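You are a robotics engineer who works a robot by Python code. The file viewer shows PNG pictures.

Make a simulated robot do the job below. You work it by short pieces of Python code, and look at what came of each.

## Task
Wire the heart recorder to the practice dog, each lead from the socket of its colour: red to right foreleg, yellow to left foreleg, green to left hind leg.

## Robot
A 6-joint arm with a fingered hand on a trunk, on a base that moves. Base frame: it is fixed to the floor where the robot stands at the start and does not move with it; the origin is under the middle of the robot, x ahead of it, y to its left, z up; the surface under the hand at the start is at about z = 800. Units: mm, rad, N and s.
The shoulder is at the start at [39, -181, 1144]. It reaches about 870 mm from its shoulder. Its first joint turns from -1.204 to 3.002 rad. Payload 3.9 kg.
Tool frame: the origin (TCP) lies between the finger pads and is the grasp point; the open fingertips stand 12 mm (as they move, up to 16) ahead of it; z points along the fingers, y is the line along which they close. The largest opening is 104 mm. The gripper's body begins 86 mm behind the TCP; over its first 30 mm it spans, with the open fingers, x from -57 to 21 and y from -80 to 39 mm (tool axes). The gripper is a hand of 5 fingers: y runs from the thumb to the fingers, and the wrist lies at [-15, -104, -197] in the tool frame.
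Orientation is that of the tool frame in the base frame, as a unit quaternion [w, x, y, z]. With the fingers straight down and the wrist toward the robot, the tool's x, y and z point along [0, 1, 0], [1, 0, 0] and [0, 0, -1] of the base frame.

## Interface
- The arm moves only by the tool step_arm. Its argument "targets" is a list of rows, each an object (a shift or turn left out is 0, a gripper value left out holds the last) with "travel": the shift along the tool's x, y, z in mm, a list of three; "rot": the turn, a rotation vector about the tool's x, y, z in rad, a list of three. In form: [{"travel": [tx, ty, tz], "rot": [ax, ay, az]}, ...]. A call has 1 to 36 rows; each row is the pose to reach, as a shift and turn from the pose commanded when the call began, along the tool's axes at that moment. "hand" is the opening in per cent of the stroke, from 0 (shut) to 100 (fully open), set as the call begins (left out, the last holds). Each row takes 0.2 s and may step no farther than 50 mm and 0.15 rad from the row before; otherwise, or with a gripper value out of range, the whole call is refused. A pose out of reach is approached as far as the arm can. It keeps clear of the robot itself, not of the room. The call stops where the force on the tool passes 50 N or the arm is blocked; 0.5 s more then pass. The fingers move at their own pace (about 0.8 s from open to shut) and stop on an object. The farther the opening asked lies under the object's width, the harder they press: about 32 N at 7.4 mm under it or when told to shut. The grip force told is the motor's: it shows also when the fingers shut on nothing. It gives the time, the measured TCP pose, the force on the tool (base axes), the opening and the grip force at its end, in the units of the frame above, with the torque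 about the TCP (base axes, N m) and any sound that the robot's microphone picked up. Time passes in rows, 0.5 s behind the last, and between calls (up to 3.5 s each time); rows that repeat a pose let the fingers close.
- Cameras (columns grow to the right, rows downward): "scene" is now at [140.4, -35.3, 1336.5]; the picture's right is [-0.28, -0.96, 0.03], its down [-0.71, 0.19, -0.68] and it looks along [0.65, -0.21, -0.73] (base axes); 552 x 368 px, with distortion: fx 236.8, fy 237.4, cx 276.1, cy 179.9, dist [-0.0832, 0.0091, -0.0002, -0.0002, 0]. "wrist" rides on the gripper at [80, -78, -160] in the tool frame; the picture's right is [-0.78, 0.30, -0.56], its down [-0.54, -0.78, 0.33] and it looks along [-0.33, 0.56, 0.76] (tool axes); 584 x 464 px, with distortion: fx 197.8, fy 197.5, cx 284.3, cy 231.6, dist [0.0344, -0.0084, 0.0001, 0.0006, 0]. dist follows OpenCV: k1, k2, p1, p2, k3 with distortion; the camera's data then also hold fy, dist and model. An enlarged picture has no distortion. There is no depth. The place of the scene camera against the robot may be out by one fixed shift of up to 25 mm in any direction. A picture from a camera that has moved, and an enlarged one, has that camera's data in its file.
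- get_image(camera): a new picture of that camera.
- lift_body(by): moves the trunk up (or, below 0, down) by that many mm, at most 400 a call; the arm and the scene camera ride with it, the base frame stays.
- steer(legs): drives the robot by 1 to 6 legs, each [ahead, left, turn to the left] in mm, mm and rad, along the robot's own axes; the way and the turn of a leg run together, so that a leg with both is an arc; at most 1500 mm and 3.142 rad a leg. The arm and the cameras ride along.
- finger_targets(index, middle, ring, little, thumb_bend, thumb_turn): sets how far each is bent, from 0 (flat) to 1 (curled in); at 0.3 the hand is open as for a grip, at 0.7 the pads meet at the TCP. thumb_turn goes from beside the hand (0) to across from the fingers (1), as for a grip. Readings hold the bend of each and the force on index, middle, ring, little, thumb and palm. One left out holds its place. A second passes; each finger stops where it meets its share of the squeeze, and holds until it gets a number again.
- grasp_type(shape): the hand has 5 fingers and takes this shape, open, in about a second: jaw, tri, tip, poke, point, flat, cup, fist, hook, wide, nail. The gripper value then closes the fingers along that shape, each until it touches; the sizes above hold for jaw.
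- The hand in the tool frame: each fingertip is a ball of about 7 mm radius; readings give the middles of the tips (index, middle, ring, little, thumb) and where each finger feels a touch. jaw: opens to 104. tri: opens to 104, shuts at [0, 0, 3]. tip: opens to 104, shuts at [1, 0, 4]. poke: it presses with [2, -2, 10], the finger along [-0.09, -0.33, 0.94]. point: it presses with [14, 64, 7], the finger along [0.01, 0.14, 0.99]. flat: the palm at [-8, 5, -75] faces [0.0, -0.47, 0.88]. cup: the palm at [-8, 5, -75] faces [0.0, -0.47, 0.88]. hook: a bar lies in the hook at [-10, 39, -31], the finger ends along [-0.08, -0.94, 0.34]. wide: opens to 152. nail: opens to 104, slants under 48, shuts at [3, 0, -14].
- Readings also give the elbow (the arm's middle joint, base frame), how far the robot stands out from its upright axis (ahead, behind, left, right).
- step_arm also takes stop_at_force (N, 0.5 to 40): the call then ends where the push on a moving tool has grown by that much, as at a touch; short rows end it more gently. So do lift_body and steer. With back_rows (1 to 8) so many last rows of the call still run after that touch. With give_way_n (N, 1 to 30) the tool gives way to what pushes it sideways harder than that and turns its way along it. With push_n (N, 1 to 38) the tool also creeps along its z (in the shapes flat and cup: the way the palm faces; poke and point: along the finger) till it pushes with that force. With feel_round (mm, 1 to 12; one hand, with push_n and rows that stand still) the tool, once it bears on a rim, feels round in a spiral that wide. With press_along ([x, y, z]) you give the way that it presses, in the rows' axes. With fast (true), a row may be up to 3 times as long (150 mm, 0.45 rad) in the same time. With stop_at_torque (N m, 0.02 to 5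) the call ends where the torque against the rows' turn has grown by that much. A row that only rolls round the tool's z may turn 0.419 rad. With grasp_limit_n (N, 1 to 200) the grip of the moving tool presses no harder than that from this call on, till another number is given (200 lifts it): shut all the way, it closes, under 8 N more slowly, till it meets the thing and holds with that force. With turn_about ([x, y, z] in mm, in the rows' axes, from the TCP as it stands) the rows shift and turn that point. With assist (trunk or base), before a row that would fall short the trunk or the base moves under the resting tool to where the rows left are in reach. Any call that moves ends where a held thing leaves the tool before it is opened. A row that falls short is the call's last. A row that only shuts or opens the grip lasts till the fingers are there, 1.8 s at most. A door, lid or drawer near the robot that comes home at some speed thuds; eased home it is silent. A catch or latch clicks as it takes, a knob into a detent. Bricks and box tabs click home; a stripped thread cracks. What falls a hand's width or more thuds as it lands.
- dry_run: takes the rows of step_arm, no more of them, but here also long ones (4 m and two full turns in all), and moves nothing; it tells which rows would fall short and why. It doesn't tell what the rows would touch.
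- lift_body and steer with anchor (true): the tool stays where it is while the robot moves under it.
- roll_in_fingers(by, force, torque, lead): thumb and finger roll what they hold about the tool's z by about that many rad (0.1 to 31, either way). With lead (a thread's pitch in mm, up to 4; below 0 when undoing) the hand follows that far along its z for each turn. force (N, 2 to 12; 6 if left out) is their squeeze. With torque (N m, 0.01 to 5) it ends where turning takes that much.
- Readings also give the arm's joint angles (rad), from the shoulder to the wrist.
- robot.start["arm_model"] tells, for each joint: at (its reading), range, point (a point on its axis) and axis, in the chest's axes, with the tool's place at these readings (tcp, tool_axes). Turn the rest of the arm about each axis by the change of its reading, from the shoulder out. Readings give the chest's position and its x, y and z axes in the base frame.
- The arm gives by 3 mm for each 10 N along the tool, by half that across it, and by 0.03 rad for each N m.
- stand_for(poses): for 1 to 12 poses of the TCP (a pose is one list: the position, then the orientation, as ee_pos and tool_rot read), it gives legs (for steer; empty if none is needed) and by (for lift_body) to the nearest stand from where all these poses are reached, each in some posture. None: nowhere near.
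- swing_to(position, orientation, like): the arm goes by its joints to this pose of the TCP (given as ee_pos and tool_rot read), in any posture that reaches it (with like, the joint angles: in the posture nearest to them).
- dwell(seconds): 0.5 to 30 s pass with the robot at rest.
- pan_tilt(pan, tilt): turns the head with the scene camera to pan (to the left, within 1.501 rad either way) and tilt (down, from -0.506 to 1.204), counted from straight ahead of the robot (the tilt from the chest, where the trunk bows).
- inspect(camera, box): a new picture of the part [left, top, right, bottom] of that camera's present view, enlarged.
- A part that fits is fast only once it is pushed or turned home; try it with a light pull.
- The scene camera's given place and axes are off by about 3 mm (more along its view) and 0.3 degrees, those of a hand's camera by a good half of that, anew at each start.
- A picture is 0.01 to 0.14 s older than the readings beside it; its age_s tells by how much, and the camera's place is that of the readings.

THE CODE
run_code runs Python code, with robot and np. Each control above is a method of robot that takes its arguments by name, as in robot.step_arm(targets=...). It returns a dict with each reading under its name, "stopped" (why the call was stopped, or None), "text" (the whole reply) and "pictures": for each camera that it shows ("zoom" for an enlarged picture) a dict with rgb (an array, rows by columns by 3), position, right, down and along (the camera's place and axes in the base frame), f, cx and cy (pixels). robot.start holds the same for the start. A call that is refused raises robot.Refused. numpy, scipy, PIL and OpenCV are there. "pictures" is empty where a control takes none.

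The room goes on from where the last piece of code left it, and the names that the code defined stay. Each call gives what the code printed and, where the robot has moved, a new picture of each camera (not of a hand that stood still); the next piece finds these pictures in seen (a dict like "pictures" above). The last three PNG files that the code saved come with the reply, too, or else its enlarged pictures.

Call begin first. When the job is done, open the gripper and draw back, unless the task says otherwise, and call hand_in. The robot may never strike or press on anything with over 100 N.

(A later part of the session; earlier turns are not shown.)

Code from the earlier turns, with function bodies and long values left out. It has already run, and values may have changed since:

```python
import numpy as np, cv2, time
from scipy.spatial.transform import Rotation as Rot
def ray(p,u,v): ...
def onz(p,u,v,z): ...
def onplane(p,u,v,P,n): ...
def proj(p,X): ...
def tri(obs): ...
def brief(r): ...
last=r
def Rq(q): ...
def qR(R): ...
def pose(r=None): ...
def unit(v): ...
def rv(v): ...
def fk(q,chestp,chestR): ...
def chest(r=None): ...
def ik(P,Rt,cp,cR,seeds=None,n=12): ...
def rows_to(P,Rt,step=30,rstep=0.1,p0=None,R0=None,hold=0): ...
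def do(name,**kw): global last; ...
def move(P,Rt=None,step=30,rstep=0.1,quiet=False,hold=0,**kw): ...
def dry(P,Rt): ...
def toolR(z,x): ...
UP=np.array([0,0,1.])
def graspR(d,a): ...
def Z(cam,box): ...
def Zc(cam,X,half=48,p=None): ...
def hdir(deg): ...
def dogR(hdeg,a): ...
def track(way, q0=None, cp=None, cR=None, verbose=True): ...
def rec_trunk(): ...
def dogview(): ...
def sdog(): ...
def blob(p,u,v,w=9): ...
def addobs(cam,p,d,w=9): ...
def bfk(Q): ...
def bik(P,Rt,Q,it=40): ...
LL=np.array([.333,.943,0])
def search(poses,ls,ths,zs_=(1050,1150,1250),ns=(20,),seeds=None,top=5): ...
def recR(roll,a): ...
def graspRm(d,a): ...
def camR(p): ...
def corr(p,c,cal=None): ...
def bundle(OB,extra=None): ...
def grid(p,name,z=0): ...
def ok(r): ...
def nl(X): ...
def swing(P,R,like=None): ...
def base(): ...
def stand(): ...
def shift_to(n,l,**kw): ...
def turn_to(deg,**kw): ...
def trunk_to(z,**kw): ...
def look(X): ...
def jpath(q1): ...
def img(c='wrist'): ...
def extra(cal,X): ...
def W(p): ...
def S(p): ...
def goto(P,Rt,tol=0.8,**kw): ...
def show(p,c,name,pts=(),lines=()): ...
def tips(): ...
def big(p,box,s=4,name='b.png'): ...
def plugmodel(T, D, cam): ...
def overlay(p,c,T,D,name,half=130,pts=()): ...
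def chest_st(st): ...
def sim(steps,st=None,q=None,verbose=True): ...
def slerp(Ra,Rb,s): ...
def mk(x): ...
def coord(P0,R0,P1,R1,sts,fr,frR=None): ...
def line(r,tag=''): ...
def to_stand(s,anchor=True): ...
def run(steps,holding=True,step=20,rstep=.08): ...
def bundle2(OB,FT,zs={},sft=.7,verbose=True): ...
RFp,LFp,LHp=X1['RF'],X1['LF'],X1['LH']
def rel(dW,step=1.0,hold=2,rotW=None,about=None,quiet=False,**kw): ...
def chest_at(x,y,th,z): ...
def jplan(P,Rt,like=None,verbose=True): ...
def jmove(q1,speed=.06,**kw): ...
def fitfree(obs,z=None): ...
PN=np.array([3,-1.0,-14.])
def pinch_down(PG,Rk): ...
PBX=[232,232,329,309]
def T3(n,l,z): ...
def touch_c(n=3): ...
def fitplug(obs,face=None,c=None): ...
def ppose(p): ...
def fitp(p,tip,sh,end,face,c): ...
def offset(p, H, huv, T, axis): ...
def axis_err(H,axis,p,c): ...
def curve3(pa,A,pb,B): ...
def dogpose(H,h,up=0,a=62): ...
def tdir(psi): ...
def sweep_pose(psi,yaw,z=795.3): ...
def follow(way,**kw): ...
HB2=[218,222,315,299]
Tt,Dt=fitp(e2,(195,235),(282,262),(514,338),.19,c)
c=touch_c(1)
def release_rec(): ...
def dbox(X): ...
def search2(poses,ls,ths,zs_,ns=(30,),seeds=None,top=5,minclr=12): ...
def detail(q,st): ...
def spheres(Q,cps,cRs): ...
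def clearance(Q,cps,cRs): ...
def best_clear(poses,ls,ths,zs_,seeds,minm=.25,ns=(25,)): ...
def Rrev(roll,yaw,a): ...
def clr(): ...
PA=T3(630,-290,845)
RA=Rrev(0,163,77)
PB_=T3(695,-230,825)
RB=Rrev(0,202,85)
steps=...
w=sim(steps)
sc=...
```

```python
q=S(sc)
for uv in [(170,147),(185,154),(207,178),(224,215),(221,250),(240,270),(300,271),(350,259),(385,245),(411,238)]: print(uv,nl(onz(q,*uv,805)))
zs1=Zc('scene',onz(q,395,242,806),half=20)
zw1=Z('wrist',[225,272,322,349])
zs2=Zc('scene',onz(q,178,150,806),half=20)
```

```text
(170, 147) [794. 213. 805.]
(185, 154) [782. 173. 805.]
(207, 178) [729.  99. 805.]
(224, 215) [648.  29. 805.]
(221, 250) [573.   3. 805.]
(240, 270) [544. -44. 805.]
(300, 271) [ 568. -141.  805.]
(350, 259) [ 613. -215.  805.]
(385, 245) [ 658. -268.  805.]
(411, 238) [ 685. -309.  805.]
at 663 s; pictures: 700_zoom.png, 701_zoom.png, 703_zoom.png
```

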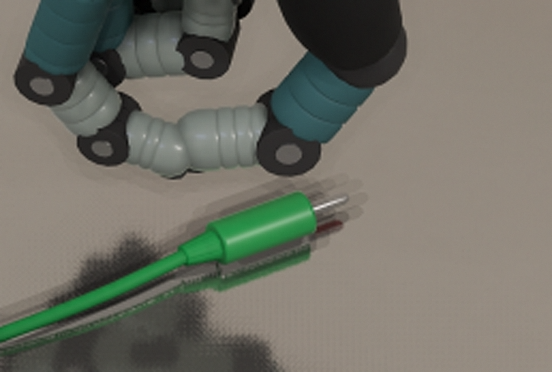

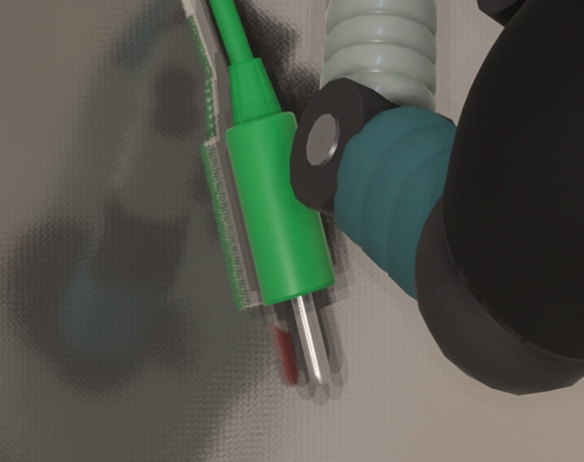

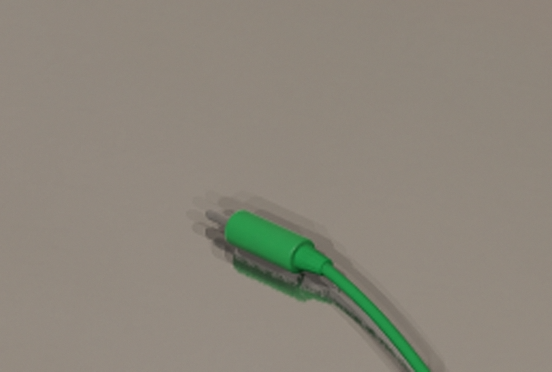

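```python
qa,qb,qc=W(zw1),S(zs1),S(zs2)
TA_,DA_=fitfree([(qa,0,320,385,.3),(qa,14,302,293,.4),(qa,52,244,62,.5),(qb,0,347,198,1.5),(qb,14,309,208,1.5),(qb,52,184,257,1.5)],806.5)
TB_,DB_=fitfree([(qc,0,206,213,1),(qc,14,238,226,1.5),(qc,52,328,268,1)],806.5)
print(nl(TA_),nl(TB_))
sd=[[.5,.9,0,1.8,1,-1.2,s] for s in (-2,0,2)]+[[.76,.12,0,1.3,-.17,-1.64,1.8],[1,.9,0,.5,-.3,-1.8,2.8]]
for nm_,T_,D_ in (('A',TA_,DA_),('B',TB_,DB_)):
  for a in (65,75):
    R_=graspR(np.r_[D_[:2],0],a);P_=T_-31*D_-R_@PN;print(nm_,a)
    search2([(P_,R_),(P_+UP*60,R_)],range(-560,700,60),range(-60,120,10),(1150,1250,1330),ns=(25,),seeds=sd,top=3)
```

```text
tip [ 549.181 -518.137  806.283] dir [ 0.327 -0.945 -0.012] psi -51.5 res [ 1.   1.  -1.1 -0.   0.  -0.9 -0.5  0.2 -1.6  1.2 -1.   0.1 -0.1  0.3]
tip [821.677 -58.893 806.674] dir [0.57  0.822 0.006] psi 74.7 res [-0.  -0.1  0.1  0.3 -0.1 -0.1  0.1 -0.1]
[ 690. -306.  806.] [794. 218. 807.]
A 65
  0.28 (25, -260, 90, 1330) [-0.37  0.96  0.    0.97  1.11 -1.68 -2.67] [-0.79  1.29  0.    1.28  1.57 -1.5  -2.5 ] clear box/wall/low [419. 251. 883.]
  0.24 (25, -140, 80, 1330) [-0.44  0.97  0.    1.04  1.04 -1.62 -2.76] [-0.89  1.33  0.    1.34  1.51 -1.42 -2.58] clear box/wall/low [415. 251. 883.]
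  0.23 (25, -200, 80, 1330) [-0.21  0.89  0.    0.97  0.87 -1.75 -2.77] [-0.54  1.16  0.    1.3   1.27 -1.7  -2.57] clear box/wall/low [415. 251. 883.]
A 75
  0.24 (25, -200, 60, 1150) [-0.88  2.08  0.    1.5   2.13 -1.31 -2.76] [-0.51  1.88  0.    1.61  1.91 -1.63 -2.65] clear box/wall/low [436. 233. 895.]
  0.20 (25, -260, 90, 1330) [-0.44  1.03  0.    0.97  1.33 -1.59 -2.8 ] [-0.94  1.4   0.    1.24  1.86 -1.34 -2.72] clear box/wall/low [435. 233. 895.]
  0.19 (25, -320, 70, 1150) [-0.96  2.15  0.    1.38  2.35 -1.32 -2.76] [-0.63  1.99  0.    1.5   2.14 -1.55 -2.62] clear box/wall/low [437. 233. 895.]
B 65
  0.80 (25, 340, 30, 1150) [ 0.46  0.68  0.    1.39  0.52 -1.03  0.85] [ 0.5   0.75  0.    1.5   0.56 -1.17  0.89] clear box/wall/low [120. 170. 867.]
  0.77 (25, 160, 50, 1250) [ 0.24  0.62  0.    1.21  0.21 -0.8   1.26] [ 0.2   0.71  0.    1.39  0.28 -0.96  1.3 ] clear box/wall/low [120. 170. 883.]
  0.75 (25, -20, 70, 1250) [ 0.18  0.7   0.    1.14  0.09 -0.86  1.64] [ 0.12  0.82  0.    1.34  0.2  -1.02  1.67] clear box/wall/low [120. 170. 882.]
B 75
  0.76 (25, 100, 60, 1250) [ 0.2   0.69  0.    1.21  0.14 -0.99  1.37] [ 0.16  0.8   0.    1.4   0.24 -1.14  1.4 ] clear box/wall/low [ 99. 168. 894.]
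  0.74 (25, 220, 50, 1250) [ 0.18  0.71  0.    1.24  0.24 -0.92  1.19] [ 0.13  0.82  0.    1.42  0.34 -1.06  1.25] clear box/wall/low [ 99. 168. 894.]
  0.73 (25, 280, 40, 1250) [ 0.36  0.58  0.    1.12  0.24 -0.89  0.93] [ 0.34  0.66  0.    1.3   0.3  -1.06  0.96] clear box/wall/low [ 99. 168. 894.]
at 663 s; pictures: none, as the robot has not moved
```

```python
print('earlier good contact',c)
r=do('lift_body',by=75.);line(r)
r=do('step_arm',targets=[{}]*5,hand=22,grasp_limit_n=30);brief(r)
Rk=graspR(np.r_[DB_[:2],0],65);G=TB_-31*DB_;G[2]=806.5;PG=G-Rk@PN
stB=np.array([25,-20,70,1250.])
cp,cR=chest_st(stB)
Q,e,sv,ps=bik((cR.T@(PG+UP*120-cp))[None],(cR.T@Rk)[None],np.array([[.12,.82,0,1.34,.2,-1.02,1.67]]),it=60);qh=Q[0].copy();print(qh,e,sv)
jpath(qh)
for h in (-40,-28,-15,0):
    print(h);search([dogpose(LHp,h,0),dogpose(LHp,h,60)],range(-580,-250,30),range(80,115,5),(1200,1250,1300),ns=(24,),top=2)
```

```text
earlier good contact [-1.55 -1.55 -6.9 ]
 stop None pos [538.2, -465.7, 906.4] F [0.0, 0.5, -0.3] ff 0.0 0.0 q [ 0.5   0.65  0.    1.1   1.2  -1.48 -1.03] stand [  24.1 -313.9   46.  1345.7] []
stop None | t 666.4 pos [539.3, -466.1, 908.5] q [-0.076, 0.147, 0.986, 0.019] F [-0.6, -0.2, -0.1] T [-0.01, 0.0, -0.02] open 22.1 grip 0.0
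   joints [0.503, 0.648, 0.0, 1.105, 1.204, -1.485, -1.026] base [-81.8, -304.0, 0.464] trunk [-449.0, 9.0] ff [0.0, 0.1, 0.0, 0.1, 0.0, 0.0]
   >> mean force: [0.09, -0.07, -0.14]
   >> joints allow a turn about the tool's z of: [3.142, -0.349]
[ 0.077  0.963  0.     1.492  0.32  -1.136  1.718] [0.] [0.234]
tcp [ 661. -258.  912.] elbow [ 411. -461. 1130.] wrist [ 710. -363. 1103.]
tcp [ 677. -306.  909.] elbow [ 407. -485. 1129.] wrist [ 707. -389. 1114.]
tcp [ 697. -345.  914.] elbow [ 402. -509. 1131.] wrist [ 702. -410. 1128.]
tcp [ 722. -376.  927.] elbow [ 398. -531. 1136.] wrist [ 694. -425. 1143.]
tcp [ 750. -401.  948.] elbow [ 394. -552. 1142.] wrist [ 685. -436. 1159.]
tcp [ 780. -419.  979.] elbow [ 390. -572. 1150.] wrist [ 674. -441. 1175.]
tcp [ 805. -428. 1020.] elbow [ 387. -590. 1161.] wrist [ 660. -441. 1189.]
-40
  0.64 (24, -580, 110, 1200) [ 0.61  0.52  0.    0.87 -0.75 -1.24  0.26] [ 0.63  0.56  0.    1.03 -0.68 -1.35  0.12] elbow z [969, 979]
  0.63 (24, -550, 110, 1250) [ 0.49  0.49  0.    0.85 -0.78 -1.21  0.37] [ 0.48  0.54  0.    1.05 -0.69 -1.33  0.22] elbow z [1002, 1008]
-28
  0.73 (24, -580, 110, 1200) [ 0.44  0.58  0.    1.11 -0.62 -1.14  0.15] [ 0.46  0.63  0.    1.25 -0.53 -1.26  0.02] elbow z [952, 965]
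  0.71 (24, -520, 110, 1250) [ 0.19  0.57  0.    1.23 -0.63 -1.16  0.28] [ 0.19  0.65  0.    1.41 -0.51 -1.3   0.17] elbow z [981, 996]
-15
  0.80 (24, -580, 110, 1200) [ 0.27  0.66  0.    1.29 -0.47 -1.    0.07] [ 0.29  0.74  0.    1.43 -0.35 -1.14 -0.02] elbow z [951, 969]
  0.78 (24, -460, 110, 1300) [-0.17  0.63  0.    1.41 -0.65 -0.97  0.43] [-0.24  0.77  0.    1.62 -0.48 -1.12  0.37] elbow z [1034, 1064]
0
  0.79 (24, -580, 105, 1200) [ 0.26  0.64  0.    1.36 -0.34 -0.76 -0.16] [ 0.27  0.72  0.    1.5  -0.2  -0.91 -0.25] elbow z [944, 962]
  0.74 (24, -520, 100, 1200) [ 0.15  0.59  0.    1.55 -0.35 -0.82 -0.2 ] [ 0.18  0.68  0.    1.7  -0.22 -0.97 -0.28] elbow z [929, 947]
at 666 s; pictures: scene, wrist
```

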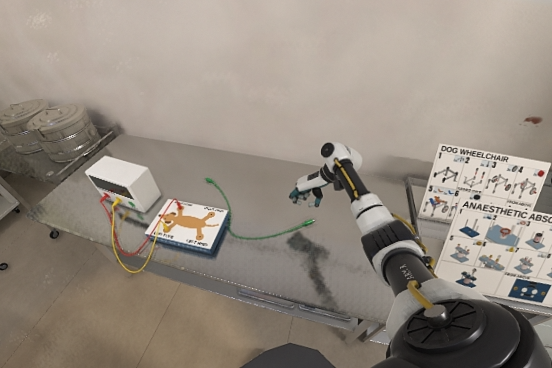

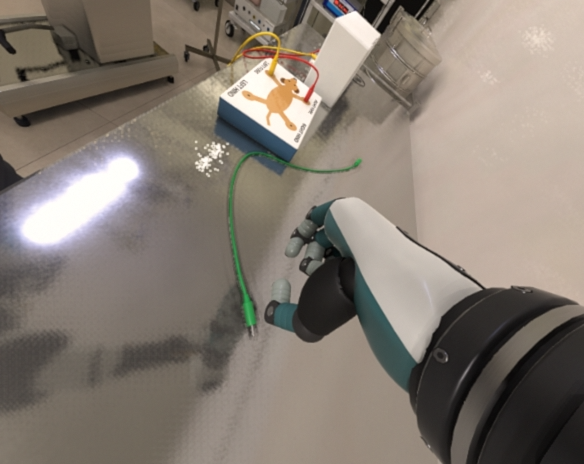

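```python
s=stand()
okk=run([('ride',[25,-20,s[2],s[3]])],holding=False)
if okk:
    r=jmove(qh)
    if ok(r): okk=run([('ride',[25,-20,70,1250])],holding=False)
    print(nl(pose()[0]),nl(PG))
    if okk:
        r=goto(PG+UP*45,Rk,step=10,stop_at_force=4,hand=20)
        look(T3(700,150,850))
        z2=Z('wrist',[222,222,338,314]);show(z2,'w','b.png',pts=[G,TB_,TB_-52*DB_])
```

```text
ride stop None pos [635.6, -189.6, 908.5] F [0.3, -0.7, -0.6] ff 0.1 0.0 q [ 0.5   0.65  0.    1.1   1.2  -1.48 -1.03] stand [  19.7  -19.2   46.1 1345.1] []
jmove stop None pos [713.9, -397.7, 1017.6] F [0.2, 0.1, 0.2] ff 0.1 0.0 q [ 0.06  0.97  0.    1.51  0.3  -1.14  1.74] stand [  19.8  -19.3   46.1 1345.6] []
ride stop None pos [804.3, -82.2, 924.0] F [-0.4, -0.2, 0.5] ff 0.0 0.0 q [ 0.03  1.01  0.    1.54  0.33 -1.13  1.79] stand [  22.1  -20.2   69.8 1252.5] []
[786. 190. 924.] [788. 191. 793.]
stop None | t 687.5 pos [806.2, -81.0, 838.6] q [-0.103, 0.864, 0.454, 0.192] F [0.1, -0.4, -0.3] T [-0.03, 0.03, 0.01] open 21.2 grip 0.0
   joints [0.143, 0.791, 0.0, 1.295, 0.168, -0.988, 1.649] base [14.1, -26.4, 0.878] trunk [-354.0, 103.0] ff [0.0, 0.0, 0.0, 0.0, 0.1, 0.0]
   >> joints allow a turn about the tool's z of: [1.222, -0.873]
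at 689 s; pictures: scene, wrist, b.png
```

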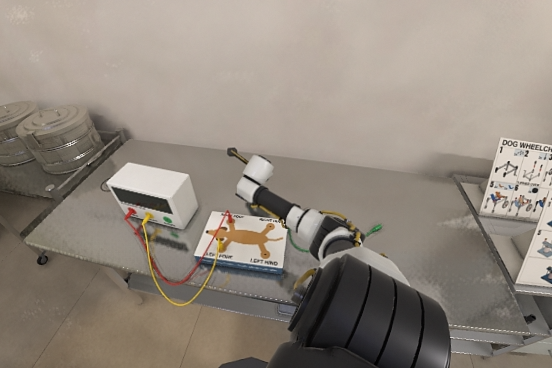

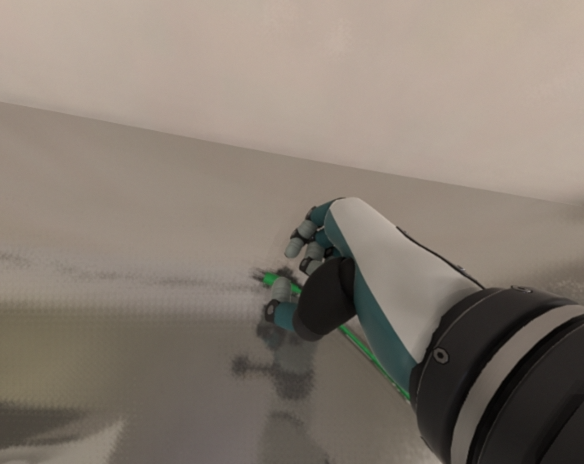

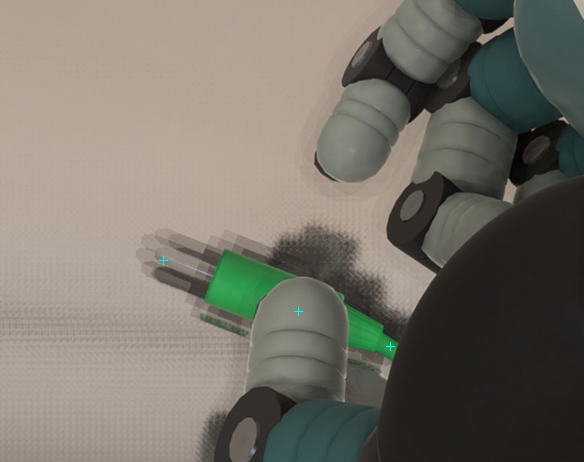

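```python
q2=W(z2)
TB2,DB2=fitfree([(q2,0,160,252,.8),(q2,14,214,276,.4),(q2,52,381,340,.5)],806.5)
Rk=graspR(np.r_[DB2[:2],0],65);G=TB2-31*DB2;G[2]=806.5;PG=G-Rk@PN
r=goto(PG+UP*17,Rk,step=3,stop_at_force=3);print(tips())
z2=Z('wrist',PBX);show(z2,'w','b.png',pts=[G,TB2,TB2-14*DB2,TB2-52*DB2]+[np.r_[t[:2],807] for t in tips()])
```

```text
tip [823.961 -57.777 806.159] dir [ 0.585  0.811 -0.012] psi 73.7 res [-1.3  0.1  0.8 -0.1 -0.2  0.1 -0.2  0.1]
stop None | t 691.3 pos [808.9, -80.7, 808.8] q [-0.098, 0.869, 0.443, 0.196] F [0.1, 0.1, 0.5] T [0.03, 0.01, 0.03] open 21.2 grip 0.0
   joints [0.19, 0.723, 0.0, 1.18, 0.089, -0.922, 1.656] base [14.1, -26.4, 0.878] trunk [-354.0, 103.0] ff [0.0, 0.0, 0.1, 0.0, 0.0, 0.0]
   >> joints allow a turn about the tool's z of: [1.047, -0.873]
[array([822.469, -93.594, 821.753]), array([791.856, -73.794, 822.793])]
at 691 s; pictures: scene, wrist, b.png
```

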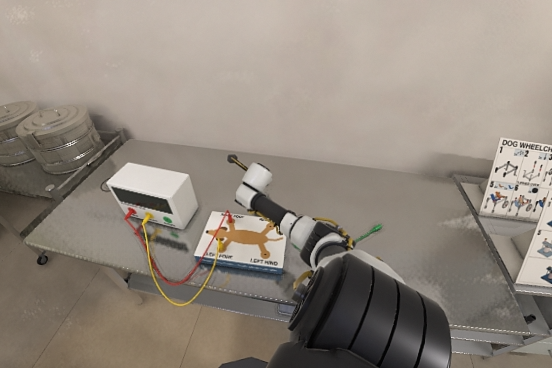

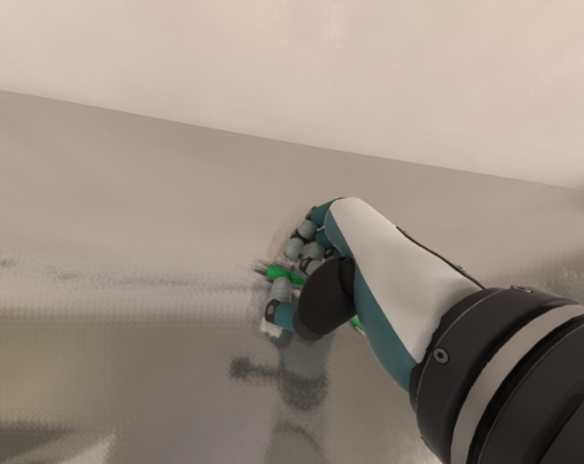

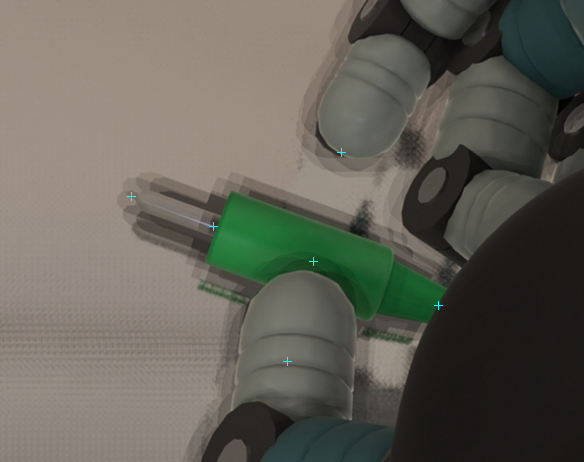

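```python
print(pinch_down(PG,Rk))
z2=Z('wrist',PBX)
```

```text
stop stopped in row 13: the force on the tool changed by as much as was asked; the commanded pose now lies on the row's line, as far along as the tool got | t 694.5 pos [808.7, -80.9, 794.8] q [-0.097, 0.87, 0.444, 0.191] F [-0.3, 0.0, 1.1] T [-0.03, -0.01, 0.0] open 21.1 grip 0.1
   joints [0.209, 0.696, 0.0, 1.126, 0.065, -0.888, 1.644] base [14.1, -26.4, 0.878] trunk [-355.0, 102.0] ff [0.3, 0.0, 0.0, 0.0, 0.1, 0.1]
   >> touch: [[-1.9, 18.3, -8.1], -, -, -, -]
   >> joints allow a turn about the tool's z of: [1.047, -0.698]
   >> stopped in row 13: the force on the tool changed by as much as was asked; the commanded pose now lies on the row's line, as far along as the tool got
stop None | t 696.1 pos [808.5, -80.9, 794.9] q [-0.098, 0.87, 0.444, 0.19] F [-0.7, -0.1, 2.6] T [0.0, 0.0, -0.01] open 20.6 grip 0.2
   joints [0.209, 0.696, 0.0, 1.124, 0.068, -0.887, 1.642] base [14.1, -26.4, 0.878] trunk [-355.0, 102.0] ff [0.4, 0.0, 0.0, 0.0, 2.4, 0.0]
   >> mean force: [-0.28, 0.19, 2.07]
   >> touch: [[-3.6, 19.1, -8.7], -, -, -, [-1.9, -19.9, -7.0]]
   >> joints allow a turn about the tool's z of: [1.047, -0.698]
[array([821.057, -94.288, 807.465]), array([792.241, -73.051, 809.981])]
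stop None | t 698.7 pos [808.9, -81.0, 794.3] q [-0.097, 0.87, 0.444, 0.191] F [0.2, 0.3, 0.9] T [0.0, -0.01, -0.01] open 8.0 grip 2.8
   joints [0.211, 0.695, 0.0, 1.122, 0.065, -0.887, 1.642] base [14.1, -26.4, 0.878] trunk [-355.0, 102.0] ff [4.2, 0.0, 0.0, 0.0, 3.5, 0.1]
   >> mean force: [-0.15, 0.11, 1.88]
   >> touch: [[1.7, 7.3, -11.8], -, -, -, [2.8, -7.3, -13.8]]
   >> joints allow a turn about the tool's z of: [1.047, -0.698]
[array([815.388, -89.41 , 808.23 ]), array([796.878, -75.923, 809.999])] [[3.1, 10.2, -13.9], [-8.6, -2.7, -54.9], [-25.2, -5.2, -63.5], [-36.1, -6.6, -68.3], [3.9, -12.7, -15.5]]
stop None | t 699.8 pos [808.9, -81.1, 794.3] q [-0.097, 0.87, 0.444, 0.191] F [0.4, -1.4, 1.7] T [-0.01, 0.0, 0.01] open 7.5 grip 6.4
   joints [0.211, 0.695, 0.0, 1.122, 0.065, -0.887, 1.644] base [14.1, -26.4, 0.878] trunk [-355.0, 102.0] ff [6.1, 0.0, 0.1, 0.1, 5.3, 0.1]
   >> mean force: [-0.15, 0.11, 1.57]
   >> touch: [[2.8, 6.0, -12.2], -, -, -, [3.0, -7.7, -14.6]]
   >> joints allow a turn about the tool's z of: [1.047, -0.698]
stop None | t 702.6 pos [806.9, -80.5, 800.6] q [-0.097, 0.87, 0.444, 0.191] F [0.8, 0.3, -0.2] T [0.01, 0.0, -0.01] open 5.4 grip 13.4
   joints [0.204, 0.705, 0.0, 1.145, 0.075, -0.904, 1.644] base [14.1, -26.4, 0.878] trunk [-355.0, 102.0] ff [10.9, 0.1, 0.1, 0.1, 11.0, 0.0]
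   >> mean force: [0.06, -0.13, -0.21]
   >> touch: [[4.6, 3.8, -12.5], -, -, -, [4.0, -8.1, -12.0]]
   >> joints allow a turn about the tool's z of: [1.047, -0.873]
[[4.3, 9.0, -12.6], [-9.7, -1.5, -58.6], [-25.2, -4.3, -66.0], [-36.8, -5.0, -70.6], [3.5, -13.0, -14.8]]
True
at 703 s; pictures: scene, wrist, 726_zoom.png
```

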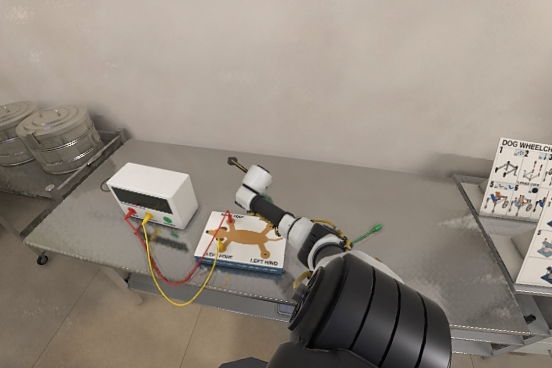

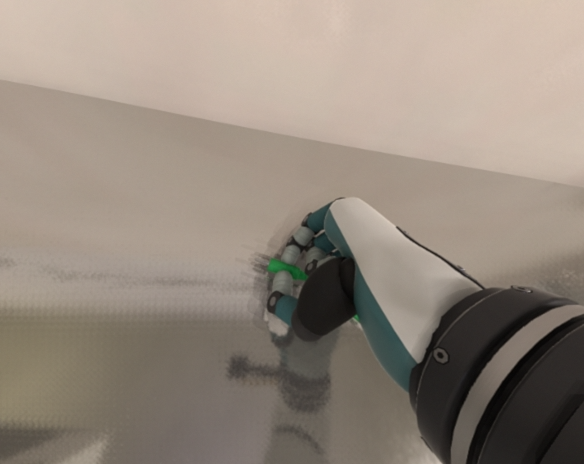

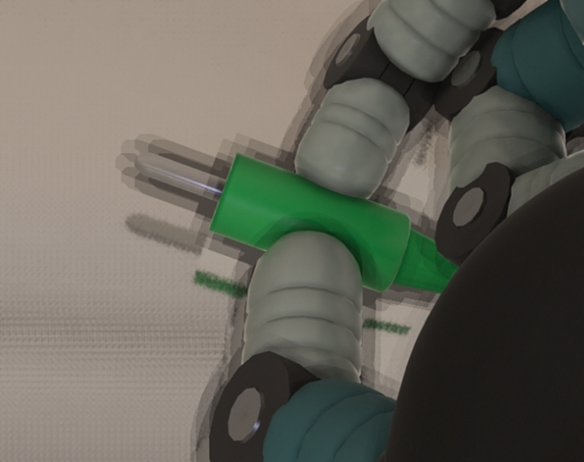

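```python
P0,R0=pose();print(nl(P0),Tt)
Pd,Rd=dogpose(LHp,-20,45)
P1=P0+UP*110
P2=T3(770,-30,920)
Pm=T3(560,-20,965)
steps=[('arm',P1,R0),('ride',[23,-240,70,1250])]
steps+=coord(P2,R0,Pm,slerp(R0,Rd,.7),[None,[23,-300,78,1250],[23,-380,87,1250]],[.3,.65,1.])
steps+=[('anchor',[24,-470,100,1250]),('arm',Pd+UP*40,Rd),('arm',Pd,Rd),('arm',Pd-UP*60,Rd)]
print(sim(steps))
```

```text
[788. 193. 801.] [31.699 -5.87   0.866]
arm [  22.1  -20.2   69.8 1251.1] tcp [788. 193. 911.] q [ 0.13  0.92  0.    1.46  0.28 -1.16  1.69] margin 0.85 sv 0.25 jump 0.09 elbow [ 464. -112. 1056.] lowest over table 1018
ride [  23. -240.   70. 1250.] tcp [788. -24. 910.] q [ 0.13  0.92  0.    1.46  0.28 -1.16  1.69] margin 0.85 sv 0.25 jump 0.00 elbow [ 466. -330. 1055.] lowest over table 1055
arm [  23. -240.   70. 1250.] tcp [707. -27. 934.] q [-0.1   0.95  0.    1.83  0.07 -1.3   1.53] margin 0.68 sv 0.18 jump 0.09 elbow [ 456. -373. 1057.] lowest over table 1056
anchor [  23. -300.   78. 1250.] tcp [707. -27. 934.] q [-0.2   1.09  0.    1.79  0.15 -1.31  1.73] margin 0.70 sv 0.13 jump 0.10 elbow [ 493. -387. 1097.] lowest over table 1075
arm [  23. -300.   78. 1250.] tcp [634. -24. 949.] q [-0.17  0.86  0.    1.99 -0.19 -1.42  1.14] margin 0.52 sv 0.13 jump 0.11 elbow [ 449. -387. 1034.] lowest over table 1034
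anchor [  23. -380.   87. 1250.] tcp [634. -24. 949.] q [-0.15  0.94  0.    1.87 -0.13 -1.46  1.25] margin 0.55 sv 0.17 jump 0.04 elbow [ 474. -391. 1054.] lowest over table 1040
arm [  23. -380.   87. 1250.] tcp [560. -20. 965.] q [-0.1   0.64  0.    2.02 -0.44 -1.44  0.54] margin 0.49 sv 0.18 jump 0.12 elbow [ 406. -386.  985.] lowest over table 985
anchor [  24. -470.  100. 1250.] tcp [560. -20. 965.] q [-0.24  1.    0.    1.91 -0.21 -1.52  0.92] margin 0.48 sv 0.14 jump 0.11 elbow [ 478. -391. 1070.] lowest over table 1001
arm [  24. -470.  100. 1250.] tcp [502.  78. 956.] q [ 0.19  0.51  0.    1.63 -0.54 -1.21 -0.09] margin 0.52 sv 0.19 jump 0.19 elbow [ 349. -318.  971.] lowest over table 971
arm [  24. -470.  100. 1250.] tcp [502.  78. 916.] q [ 0.16  0.47  0.    1.54 -0.61 -1.12 -0.01] margin 0.62 sv 0.38 jump 0.05 elbow [ 339. -327.  963.] lowest over table 963
arm [  24. -470.  100. 1250.] tcp [502.  78. 856.] q [ 0.15  0.42  0.    1.36 -0.73 -0.98  0.13] margin 0.57 sv 0.34 jump 0.09 elbow [ 323. -331.  955.] lowest over table 955
0.3158057388794704
at 703 s; pictures: none, as the robot has not moved
```

```python
def tch():
    l=[l for l in last['text'].split('\n') if l.startswith('touch')];print(l,last['fingertips'][0],last['fingertips'][4],last['finger forces'])
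print(run(steps[:5]));tch()
look(T3(600,-20,880));z2=Z('wrist',PBX)
```

```text
arm stop None pos [807.5, -81.0, 910.3] F [0.2, -0.3, 0.4] ff 11.0 10.8 q [ 0.13  0.93  0.    1.47  0.29 -1.17  1.69] stand [  22.1  -20.2   69.8 1251.1] []
ride stop None pos [737.5, -286.7, 910.6] F [0.2, -0.9, 0.5] ff 10.9 10.7 q [ 0.13  0.93  0.    1.47  0.29 -1.17  1.69] stand [  24.6 -239.3   69.8 1251.2] []
arm stop None pos [657.7, -260.0, 932.8] F [-0.2, 0.3, 0.1] ff 10.9 10.8 q [-0.1   0.96  0.    1.84  0.07 -1.31  1.53] stand [  24.6 -239.3   69.8 1251.4] []
anchor stop None pos [658.3, -259.0, 932.1] F [-0.2, 0.4, 0.5] ff 10.8 10.7 q [ 0.15  0.73  0.    1.69 -0.06 -1.35  1.32] stand [  17.8 -303.3   72.3 1251.7] []
arm stop None pos [589.3, -234.8, 949.3] F [-0.1, 0.0, 0.3] ff 10.9 10.7 q [ 0.07  0.56  0.    1.91 -0.35 -1.37  0.8 ] stand [  17.8 -303.3   72.2 1250.4] []
True
['touch: [[4.5, 4.2, -11.9], -, -, -, [4.8, -8.3, -12.8]]'] [3.8, 8.0, -12.8] [3.5, -13.0, -14.8] [10.9, 0.0, 0.0, 0.1, 10.7, 0.0]
at 715 s; pictures: scene, wrist, 735_zoom.png
```

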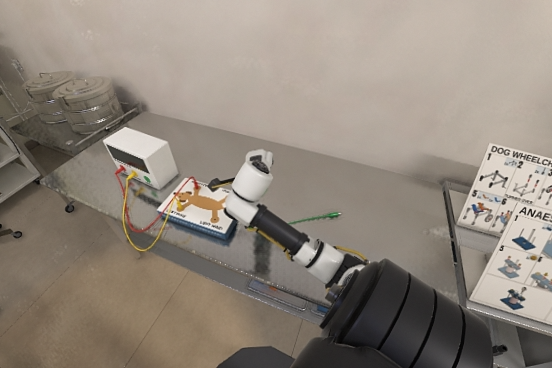

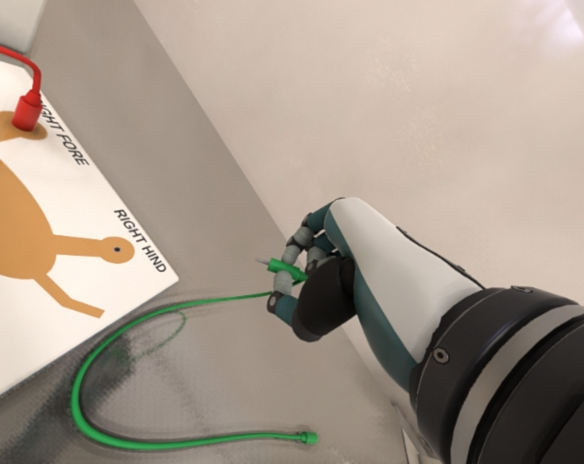

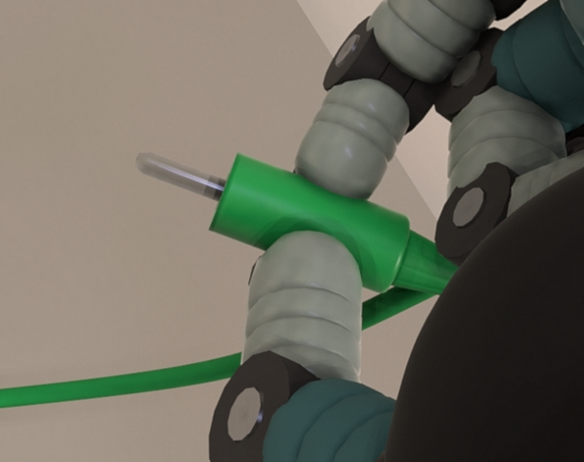

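```python
P0,R0=pose()
steps=[('anchor',[23,-380,84,1250]),('arm',Pm+LL*15,slerp(R0,Rd,.5)),('anchor',[24,-440,93,1250]),('arm',Pd+UP*45,Rd),('anchor',[24,-470,100,1250])]
w=sim(steps);print(w)
if w and w>.3:
    print(run(steps));tch()
    look(LHp);z2=Z('wrist',PBX)
```

```text
anchor [  23. -380.   84. 1250.] tcp [628. -26. 954.] q [ 0.    0.76  0.    1.84 -0.25 -1.46  1.05] margin 0.55 sv 0.25 jump 0.09 elbow [ 437. -382. 1011.] lowest over table 983
arm [  23. -380.   84. 1250.] tcp [560.  -5. 965.] q [ 0.05  0.47  0.    1.94 -0.53 -1.35  0.32] margin 0.56 sv 0.26 jump 0.11 elbow [ 361. -361.  957.] lowest over table 957
anchor [  24. -440.   93. 1250.] tcp [560.  -5. 965.] q [ 0.02  0.66  0.    1.85 -0.43 -1.42  0.51] margin 0.59 sv 0.29 jump 0.07 elbow [ 408. -375.  990.] lowest over table 967
arm [  24. -440.   93. 1250.] tcp [502.  78. 961.] q [ 0.25  0.34  0.    1.66 -0.62 -1.17 -0.25] margin 0.49 sv 0.33 jump 0.12 elbow [ 313. -310.  953.] lowest over table 953
anchor [  24. -470.  100. 1250.] tcp [502.  78. 961.] q [ 0.19  0.52  0.    1.64 -0.53 -1.23 -0.1 ] margin 0.58 sv 0.38 jump 0.09 elbow [ 350. -317.  972.] lowest over table 962
0.4926907161064905
anchor stop None pos [589.8, -231.4, 949.6] F [-0.4, -0.4, -0.7] ff 10.7 10.6 q [ 0.17  0.57  0.    1.76 -0.36 -1.39  0.86] stand [  25.4 -380.5   79.7 1251.5] []
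arm stop None pos [526.6, -192.5, 965.9] F [0.0, 0.0, 0.5] ff 10.7 10.5 q [ 0.15  0.32  0.    1.88 -0.6  -1.28  0.18] stand [  25.4 -380.5   79.7 1250.9] []
anchor stop None pos [525.4, -190.0, 964.9] F [0.5, 0.3, -0.4] ff 10.7 10.7 q [ 0.02  0.66  0.    1.86 -0.44 -1.43  0.5 ] stand [  25.1 -440.9   93.1 1250.4] []
arm stop None pos [500.2, -94.4, 961.3] F [-0.3, -1.1, -0.4] ff 10.7 10.6 q [ 0.25  0.35  0.    1.67 -0.62 -1.18 -0.25] stand [  25.1 -440.8   93.1 1252.1] []
anchor stop None pos [499.7, -96.2, 961.8] F [-0.7, 0.7, 0.3] ff 10.7 10.5 q [ 0.2   0.51  0.    1.65 -0.54 -1.24 -0.12] stand [  29.  -472.   100.1 1251.3] []
True
['touch: [[4.1, 3.6, -12.1], -, -, -, [4.0, -7.7, -12.2]]'] [3.8, 8.0, -12.8] [3.5, -13.0, -14.8] [10.7, 0.0, 0.1, 0.0, 10.5, 0.1]
at 732 s; pictures: scene, wrist, 746_zoom.png
```

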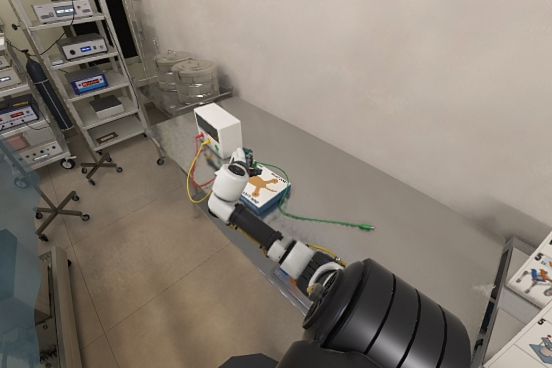

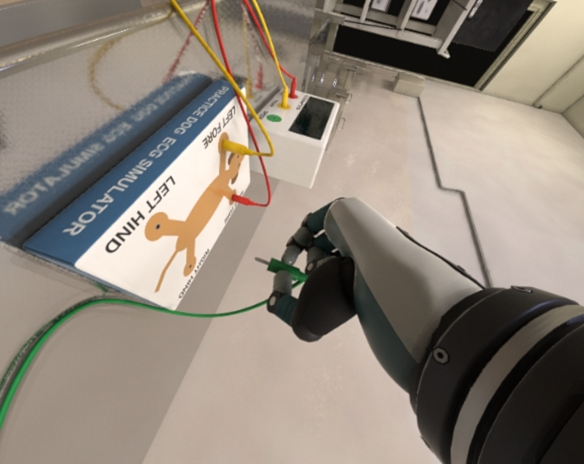

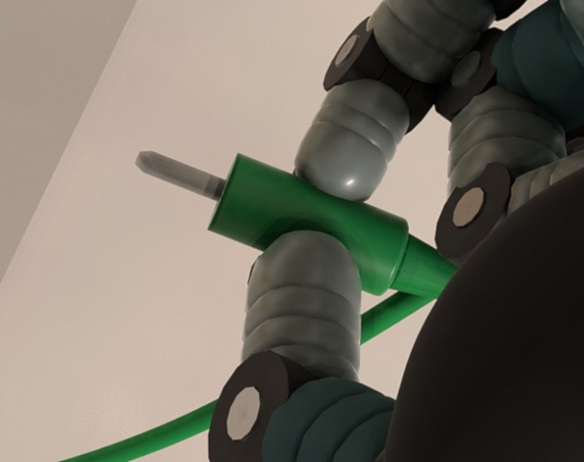

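```python
c=touch_c();print(c)
Tt,Dt=fitp(z2,(138,157),(223,191),None,0.0,c)
P,R=pose();print('pin world dir',R@Dt)
def align(R,D,axis):
    d=R@D;w=np.cross(d,axis);return rv(unit(w)*np.arctan2(np.linalg.norm(w),d@axis))@R
Rd=align(R,Dt,-UP);print('turn',np.degrees(Rot.from_matrix(Rd@R.T).as_rotvec()),'z',Rd[:,2])
Pd=LHp+UP*25-Rd@Tt
print('camera at end',nl(Pd-UP*40+Rd@[80,-78,-160]),'wrist',nl(Pd-UP*40+Rd@[-15,-104,-197]))
print(sim([('arm',Pd,Rd),('arm',Pd-UP*42,Rd)]))
```

```text
[  4.933  -2.15  -11.233]
tip [29.577 -1.902 -0.69 ] dir [0.921 0.01  0.39 ] a 67.0 side 0.6 pinch s 26.8 face -0.00 res [-0.4 -0.1  0.6  0.2  0.1  0.  -0.1 -0.1]
pin world dir [-0.079  0.039 -0.996]
turn [-2.264 -4.551 -0.   ] z [ 0.862 -0.324 -0.39 ]
camera at end [320.  -1. 844.] wrist [323. -26. 946.]
arm [  28.9 -471.9  100.1 1251.3] tcp [500.  74. 895.] q [ 0.16  0.41  0.    1.43 -0.78 -1.06  0.05] margin 0.56 sv 0.36 jump 0.13 elbow [ 325. -332.  955.] lowest over table 955
arm [  28.9 -471.9  100.1 1251.3] tcp [500.  74. 853.] q [ 0.16  0.38  0.    1.3  -0.88 -0.97  0.17] margin 0.53 sv 0.33 jump 0.07 elbow [ 315. -333.  951.] lowest over table 951
0.5287229462970916
at 734 s; pictures: scene, wrist
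```

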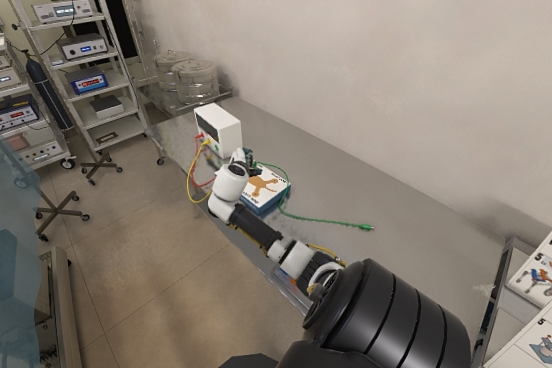

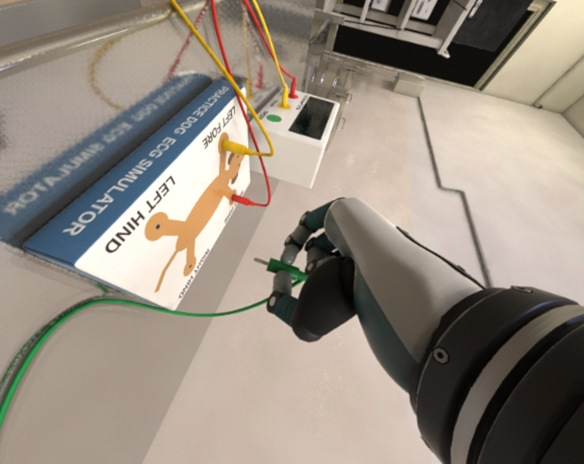

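```python
Rd=dogR(-20,63)
Pd=LHp+UP*18-Rd@Tt
r=move(Pd+UP*25,Rd,step=10,stop_at_force=4,quiet=True)
p0=Z('wrist',[190,205,310,300]);show(p0,'w','a.png',pts=[LHp])
r=goto(Pd,Rd,step=4,stop_at_force=3)
p1=Z('wrist',HB2);show(p1,'w','b.png',pts=[LHp]);tch()
```

```text
stop None | t 738.0 pos [497.4, -97.6, 887.9] q [0.514, 0.147, 0.84, -0.092] F [0.7, 0.4, 0.3] T [0.01, 0.01, -0.01] open 4.9 grip 13.7
   joints [0.152, 0.431, 0.0, 1.468, -0.7, -1.061, 0.042] base [-129.9, -454.6, 1.407] trunk [-355.0, 102.0] ff [11.6, 0.1, 0.0, 0.0, 11.7, 0.1]
   >> touch: [[5.1, 4.2, -10.7], -, -, -, [3.7, -7.7, -11.9]]
   >> joints allow a turn about the tool's z of: [1.745, -2.269]
['touch: [[5.1, 4.2, -10.7], -, -, -, [3.7, -7.7, -11.9]]'] [3.8, 7.7, -13.7] [4.1, -12.7, -14.8] [11.6, 0.1, 0.0, 0.0, 11.7, 0.1]
at 738 s; pictures: scene, wrist, a.png, b.png
```

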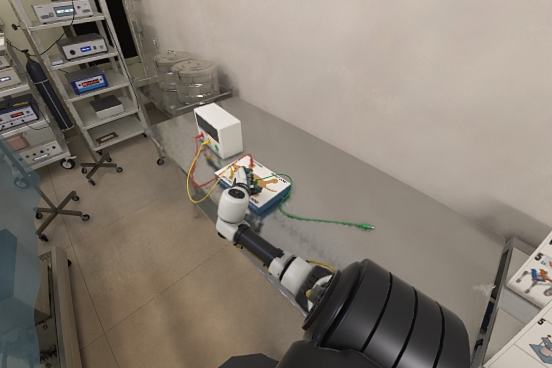

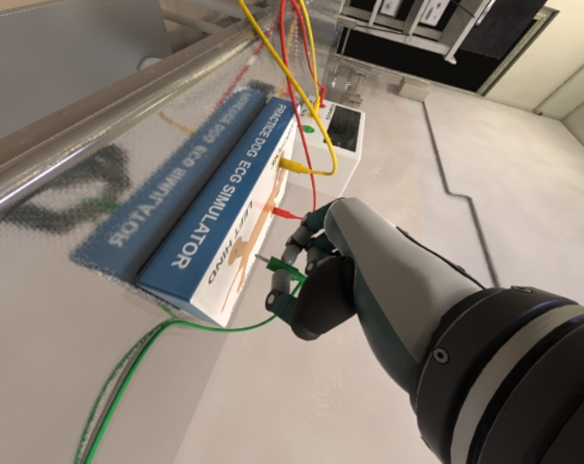

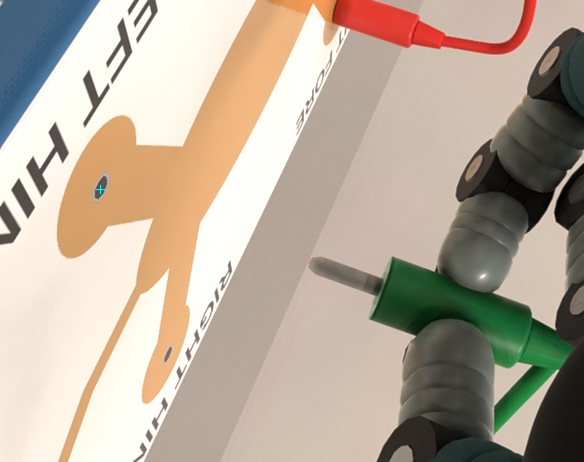

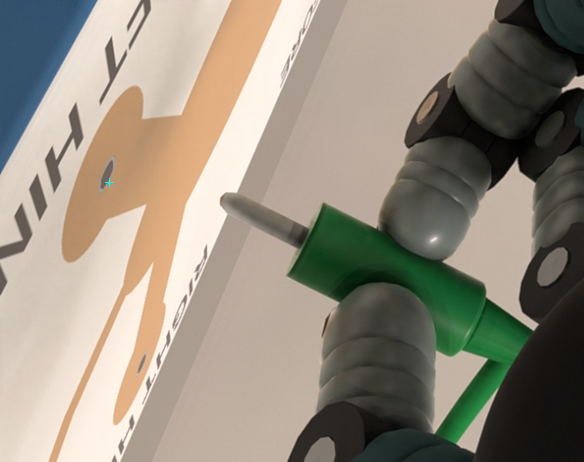

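```python
print(onz(W(p0),101,187,842.7),onz(W(p1),107,176,842.7),tri([(W(p0),101,187),(W(p1),107,176)]),LHp)
c=touch_c(4);print(c)
Tt,Dt=fitp(p1,(222,198),(306,240),(530,346),-0.03,c)
P,R=pose();print('pin world dir',R@Dt)
a_,lat,v=offset(p1,LHp,(107,176),Tt,-UP)
```

```text
[484.293 -93.837 842.7  ] [482.014 -93.752 842.7  ] (array([488.558, -93.427, 841.085]), [0.11, 0.11]) [483.746 -94.291 842.876]
[  4.162  -1.612 -11.85 ]
tip [30.751  0.644 -0.859] dir [0.924 0.078 0.374] a 68.0 side 4.5 pinch s 28.9 face -0.02 res [-0.1  0.2 -0.3 -0.7  0.9  0.7  0.1  0.  -0.3  0.2]
pin world dir [-0.056  0.1   -0.993]
along 17.7  away from camera 0.4  sideways 2.6   (hole vs model [-0.2  0.6 -0.6])
at 741 s; pictures: scene, wrist
```

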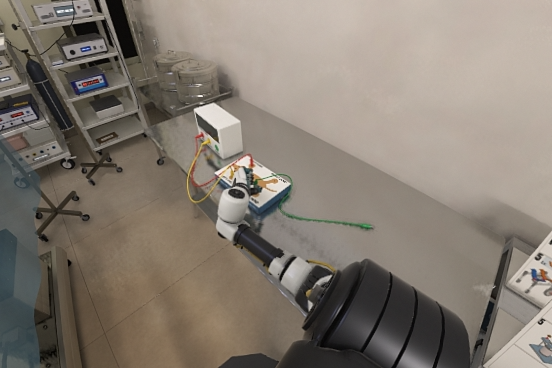

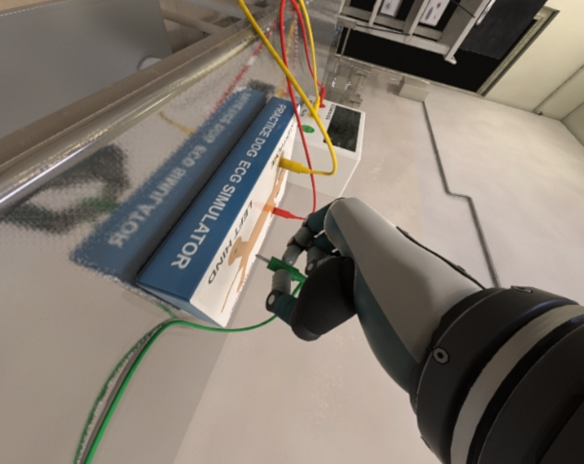

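```python
P,R=pose();d=R@Dt;w=np.cross(d,-UP);hh=hdir(-20);w=hh*(w@hh);print(np.degrees(w))
r=rel(lat-1.2*v-UP*(a_-4.5),step=1.5,rotW=w,about=Tt,stop_at_force=2)
p1=Z('wrist',HB2);big(p1,(130,130,350,305),4,'a.png');show(p1,'w','b.png',pts=[LHp]);tch()
```

```text
[-4.036  1.469 -0.   ]
stop None | t 743.8 pos [496.7, -99.4, 874.2] q [0.508, 0.128, 0.843, -0.124] F [0.6, 0.0, -0.8] T [0.02, 0.02, 0.01] open 5.3 grip 13.0
   joints [0.178, 0.415, 0.0, 1.424, -0.67, -1.079, -0.031] base [-129.9, -454.6, 1.407] trunk [-355.0, 102.0] ff [11.9, 0.0, 0.0, 0.0, 11.6, 0.0]
   >> mean force: [-0.11, -0.3, -0.24]
   >> touch: [[2.4, 3.5, -12.0], -, -, -, [3.6, -7.4, -11.9]]
   >> joints allow a turn about the tool's z of: [1.745, -2.094]
['touch: [[2.4, 3.5, -12.0], -, -, -, [3.6, -7.4, -11.9]]'] [4.1, 9.4, -14.1] [4.1, -11.8, -15.0] [11.9, 0.0, 0.0, 0.0, 11.6, 0.0]
at 744 s; pictures: scene, wrist, a.png, b.png
```

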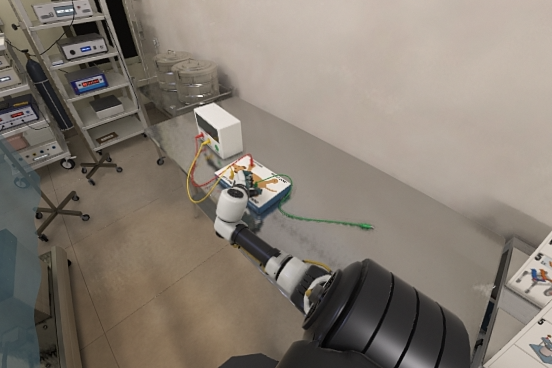

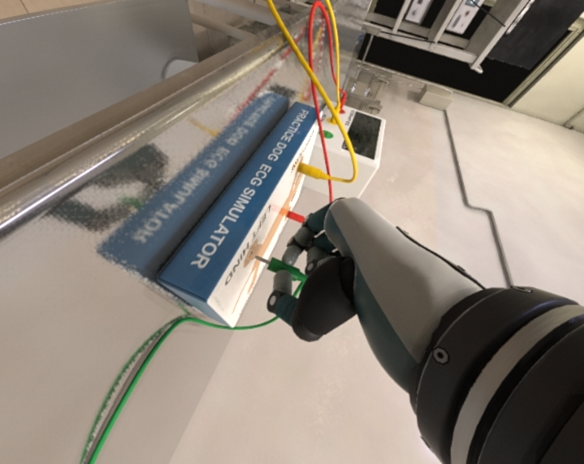

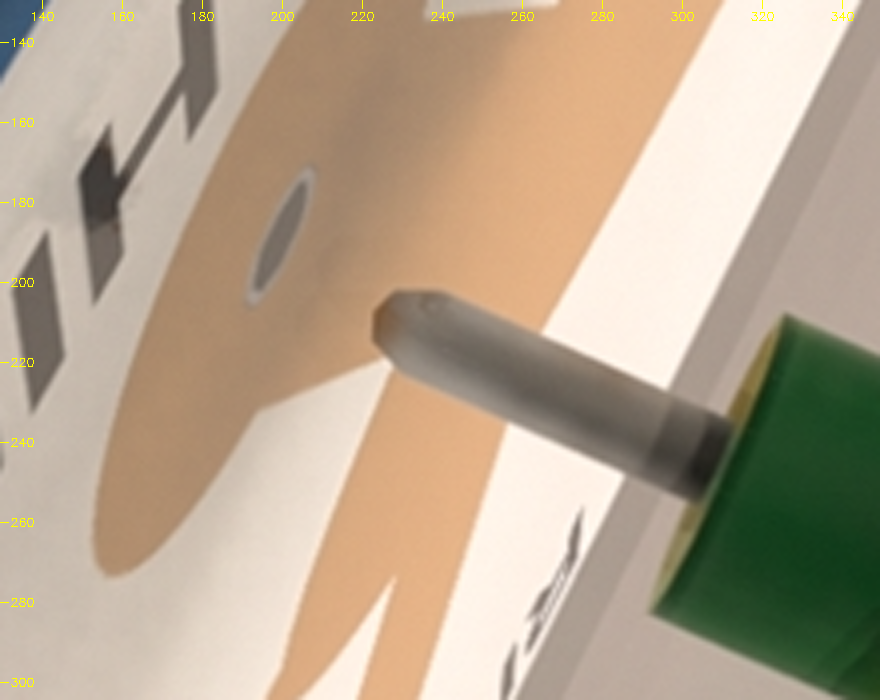

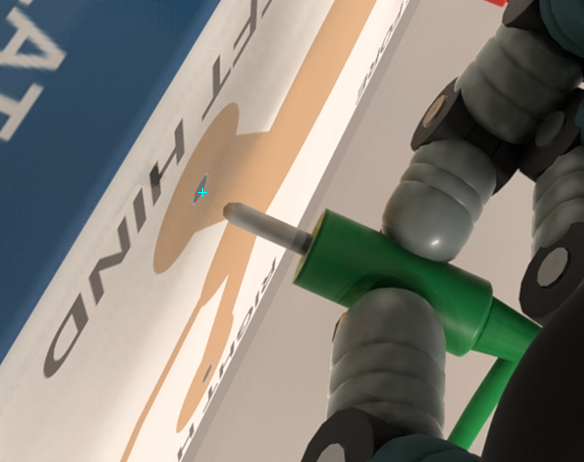

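```python
c=touch_c(4);print(c)
Tt,Dt=fitp(p1,(223,209),(309,245.5),(538,346),0.02,c)
P,R=pose();print('pin world dir',R@Dt)
a_,lat,v=offset(p1,LHp,(199.5,188.5),Tt,-UP)
r=rel(lat-1.2*v-UP*(a_-1.8),step=.7,stop_at_force=2)
p1=Z('wrist',HB2);big(p1,(130,130,350,305),4,'a.png');tch()
```

```text
[  3.675  -1.262 -11.988]
tip [30.154 -1.077 -1.561] dir [0.934 0.023 0.356] a 69.1 side 1.3 pinch s 28.5 face 0.02 res [-0.  -0.2 -0.1  0.1  0.5 -0.2  0.1  0.7 -0.4  0.1]
pin world dir [-0.12  -0.015 -0.993]
along 4.9  away from camera 1.7  sideways -1.4   (hole vs model [-0.1  0.3 -0.5])
stop None | t 747.4 pos [497.9, -97.3, 871.3] q [0.508, 0.128, 0.843, -0.124] F [0.0, -0.5, -0.2] T [0.0, 0.01, -0.03] open 5.3 grip 13.7
   joints [0.182, 0.412, 0.0, 1.414, -0.677, -1.07, -0.024] base [-129.9, -454.6, 1.407] trunk [-355.0, 102.0] ff [11.8, 0.0, 0.0, 0.0, 11.5, 0.0]
   >> mean force: [0.01, -0.18, 0.07]
   >> touch: [[2.5, 4.5, -12.0], -, -, -, [4.0, -7.8, -11.7]]
   >> joints allow a turn about the tool's z of: [1.745, -2.094]
['touch: [[2.5, 4.5, -12.0], -, -, -, [4.0, -7.8, -11.7]]'] [4.1, 9.4, -14.1] [4.1, -11.8, -15.0] [11.8, 0.0, 0.0, 0.0, 11.5, 0.0]
at 747 s; pictures: scene, wrist, a.png
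```

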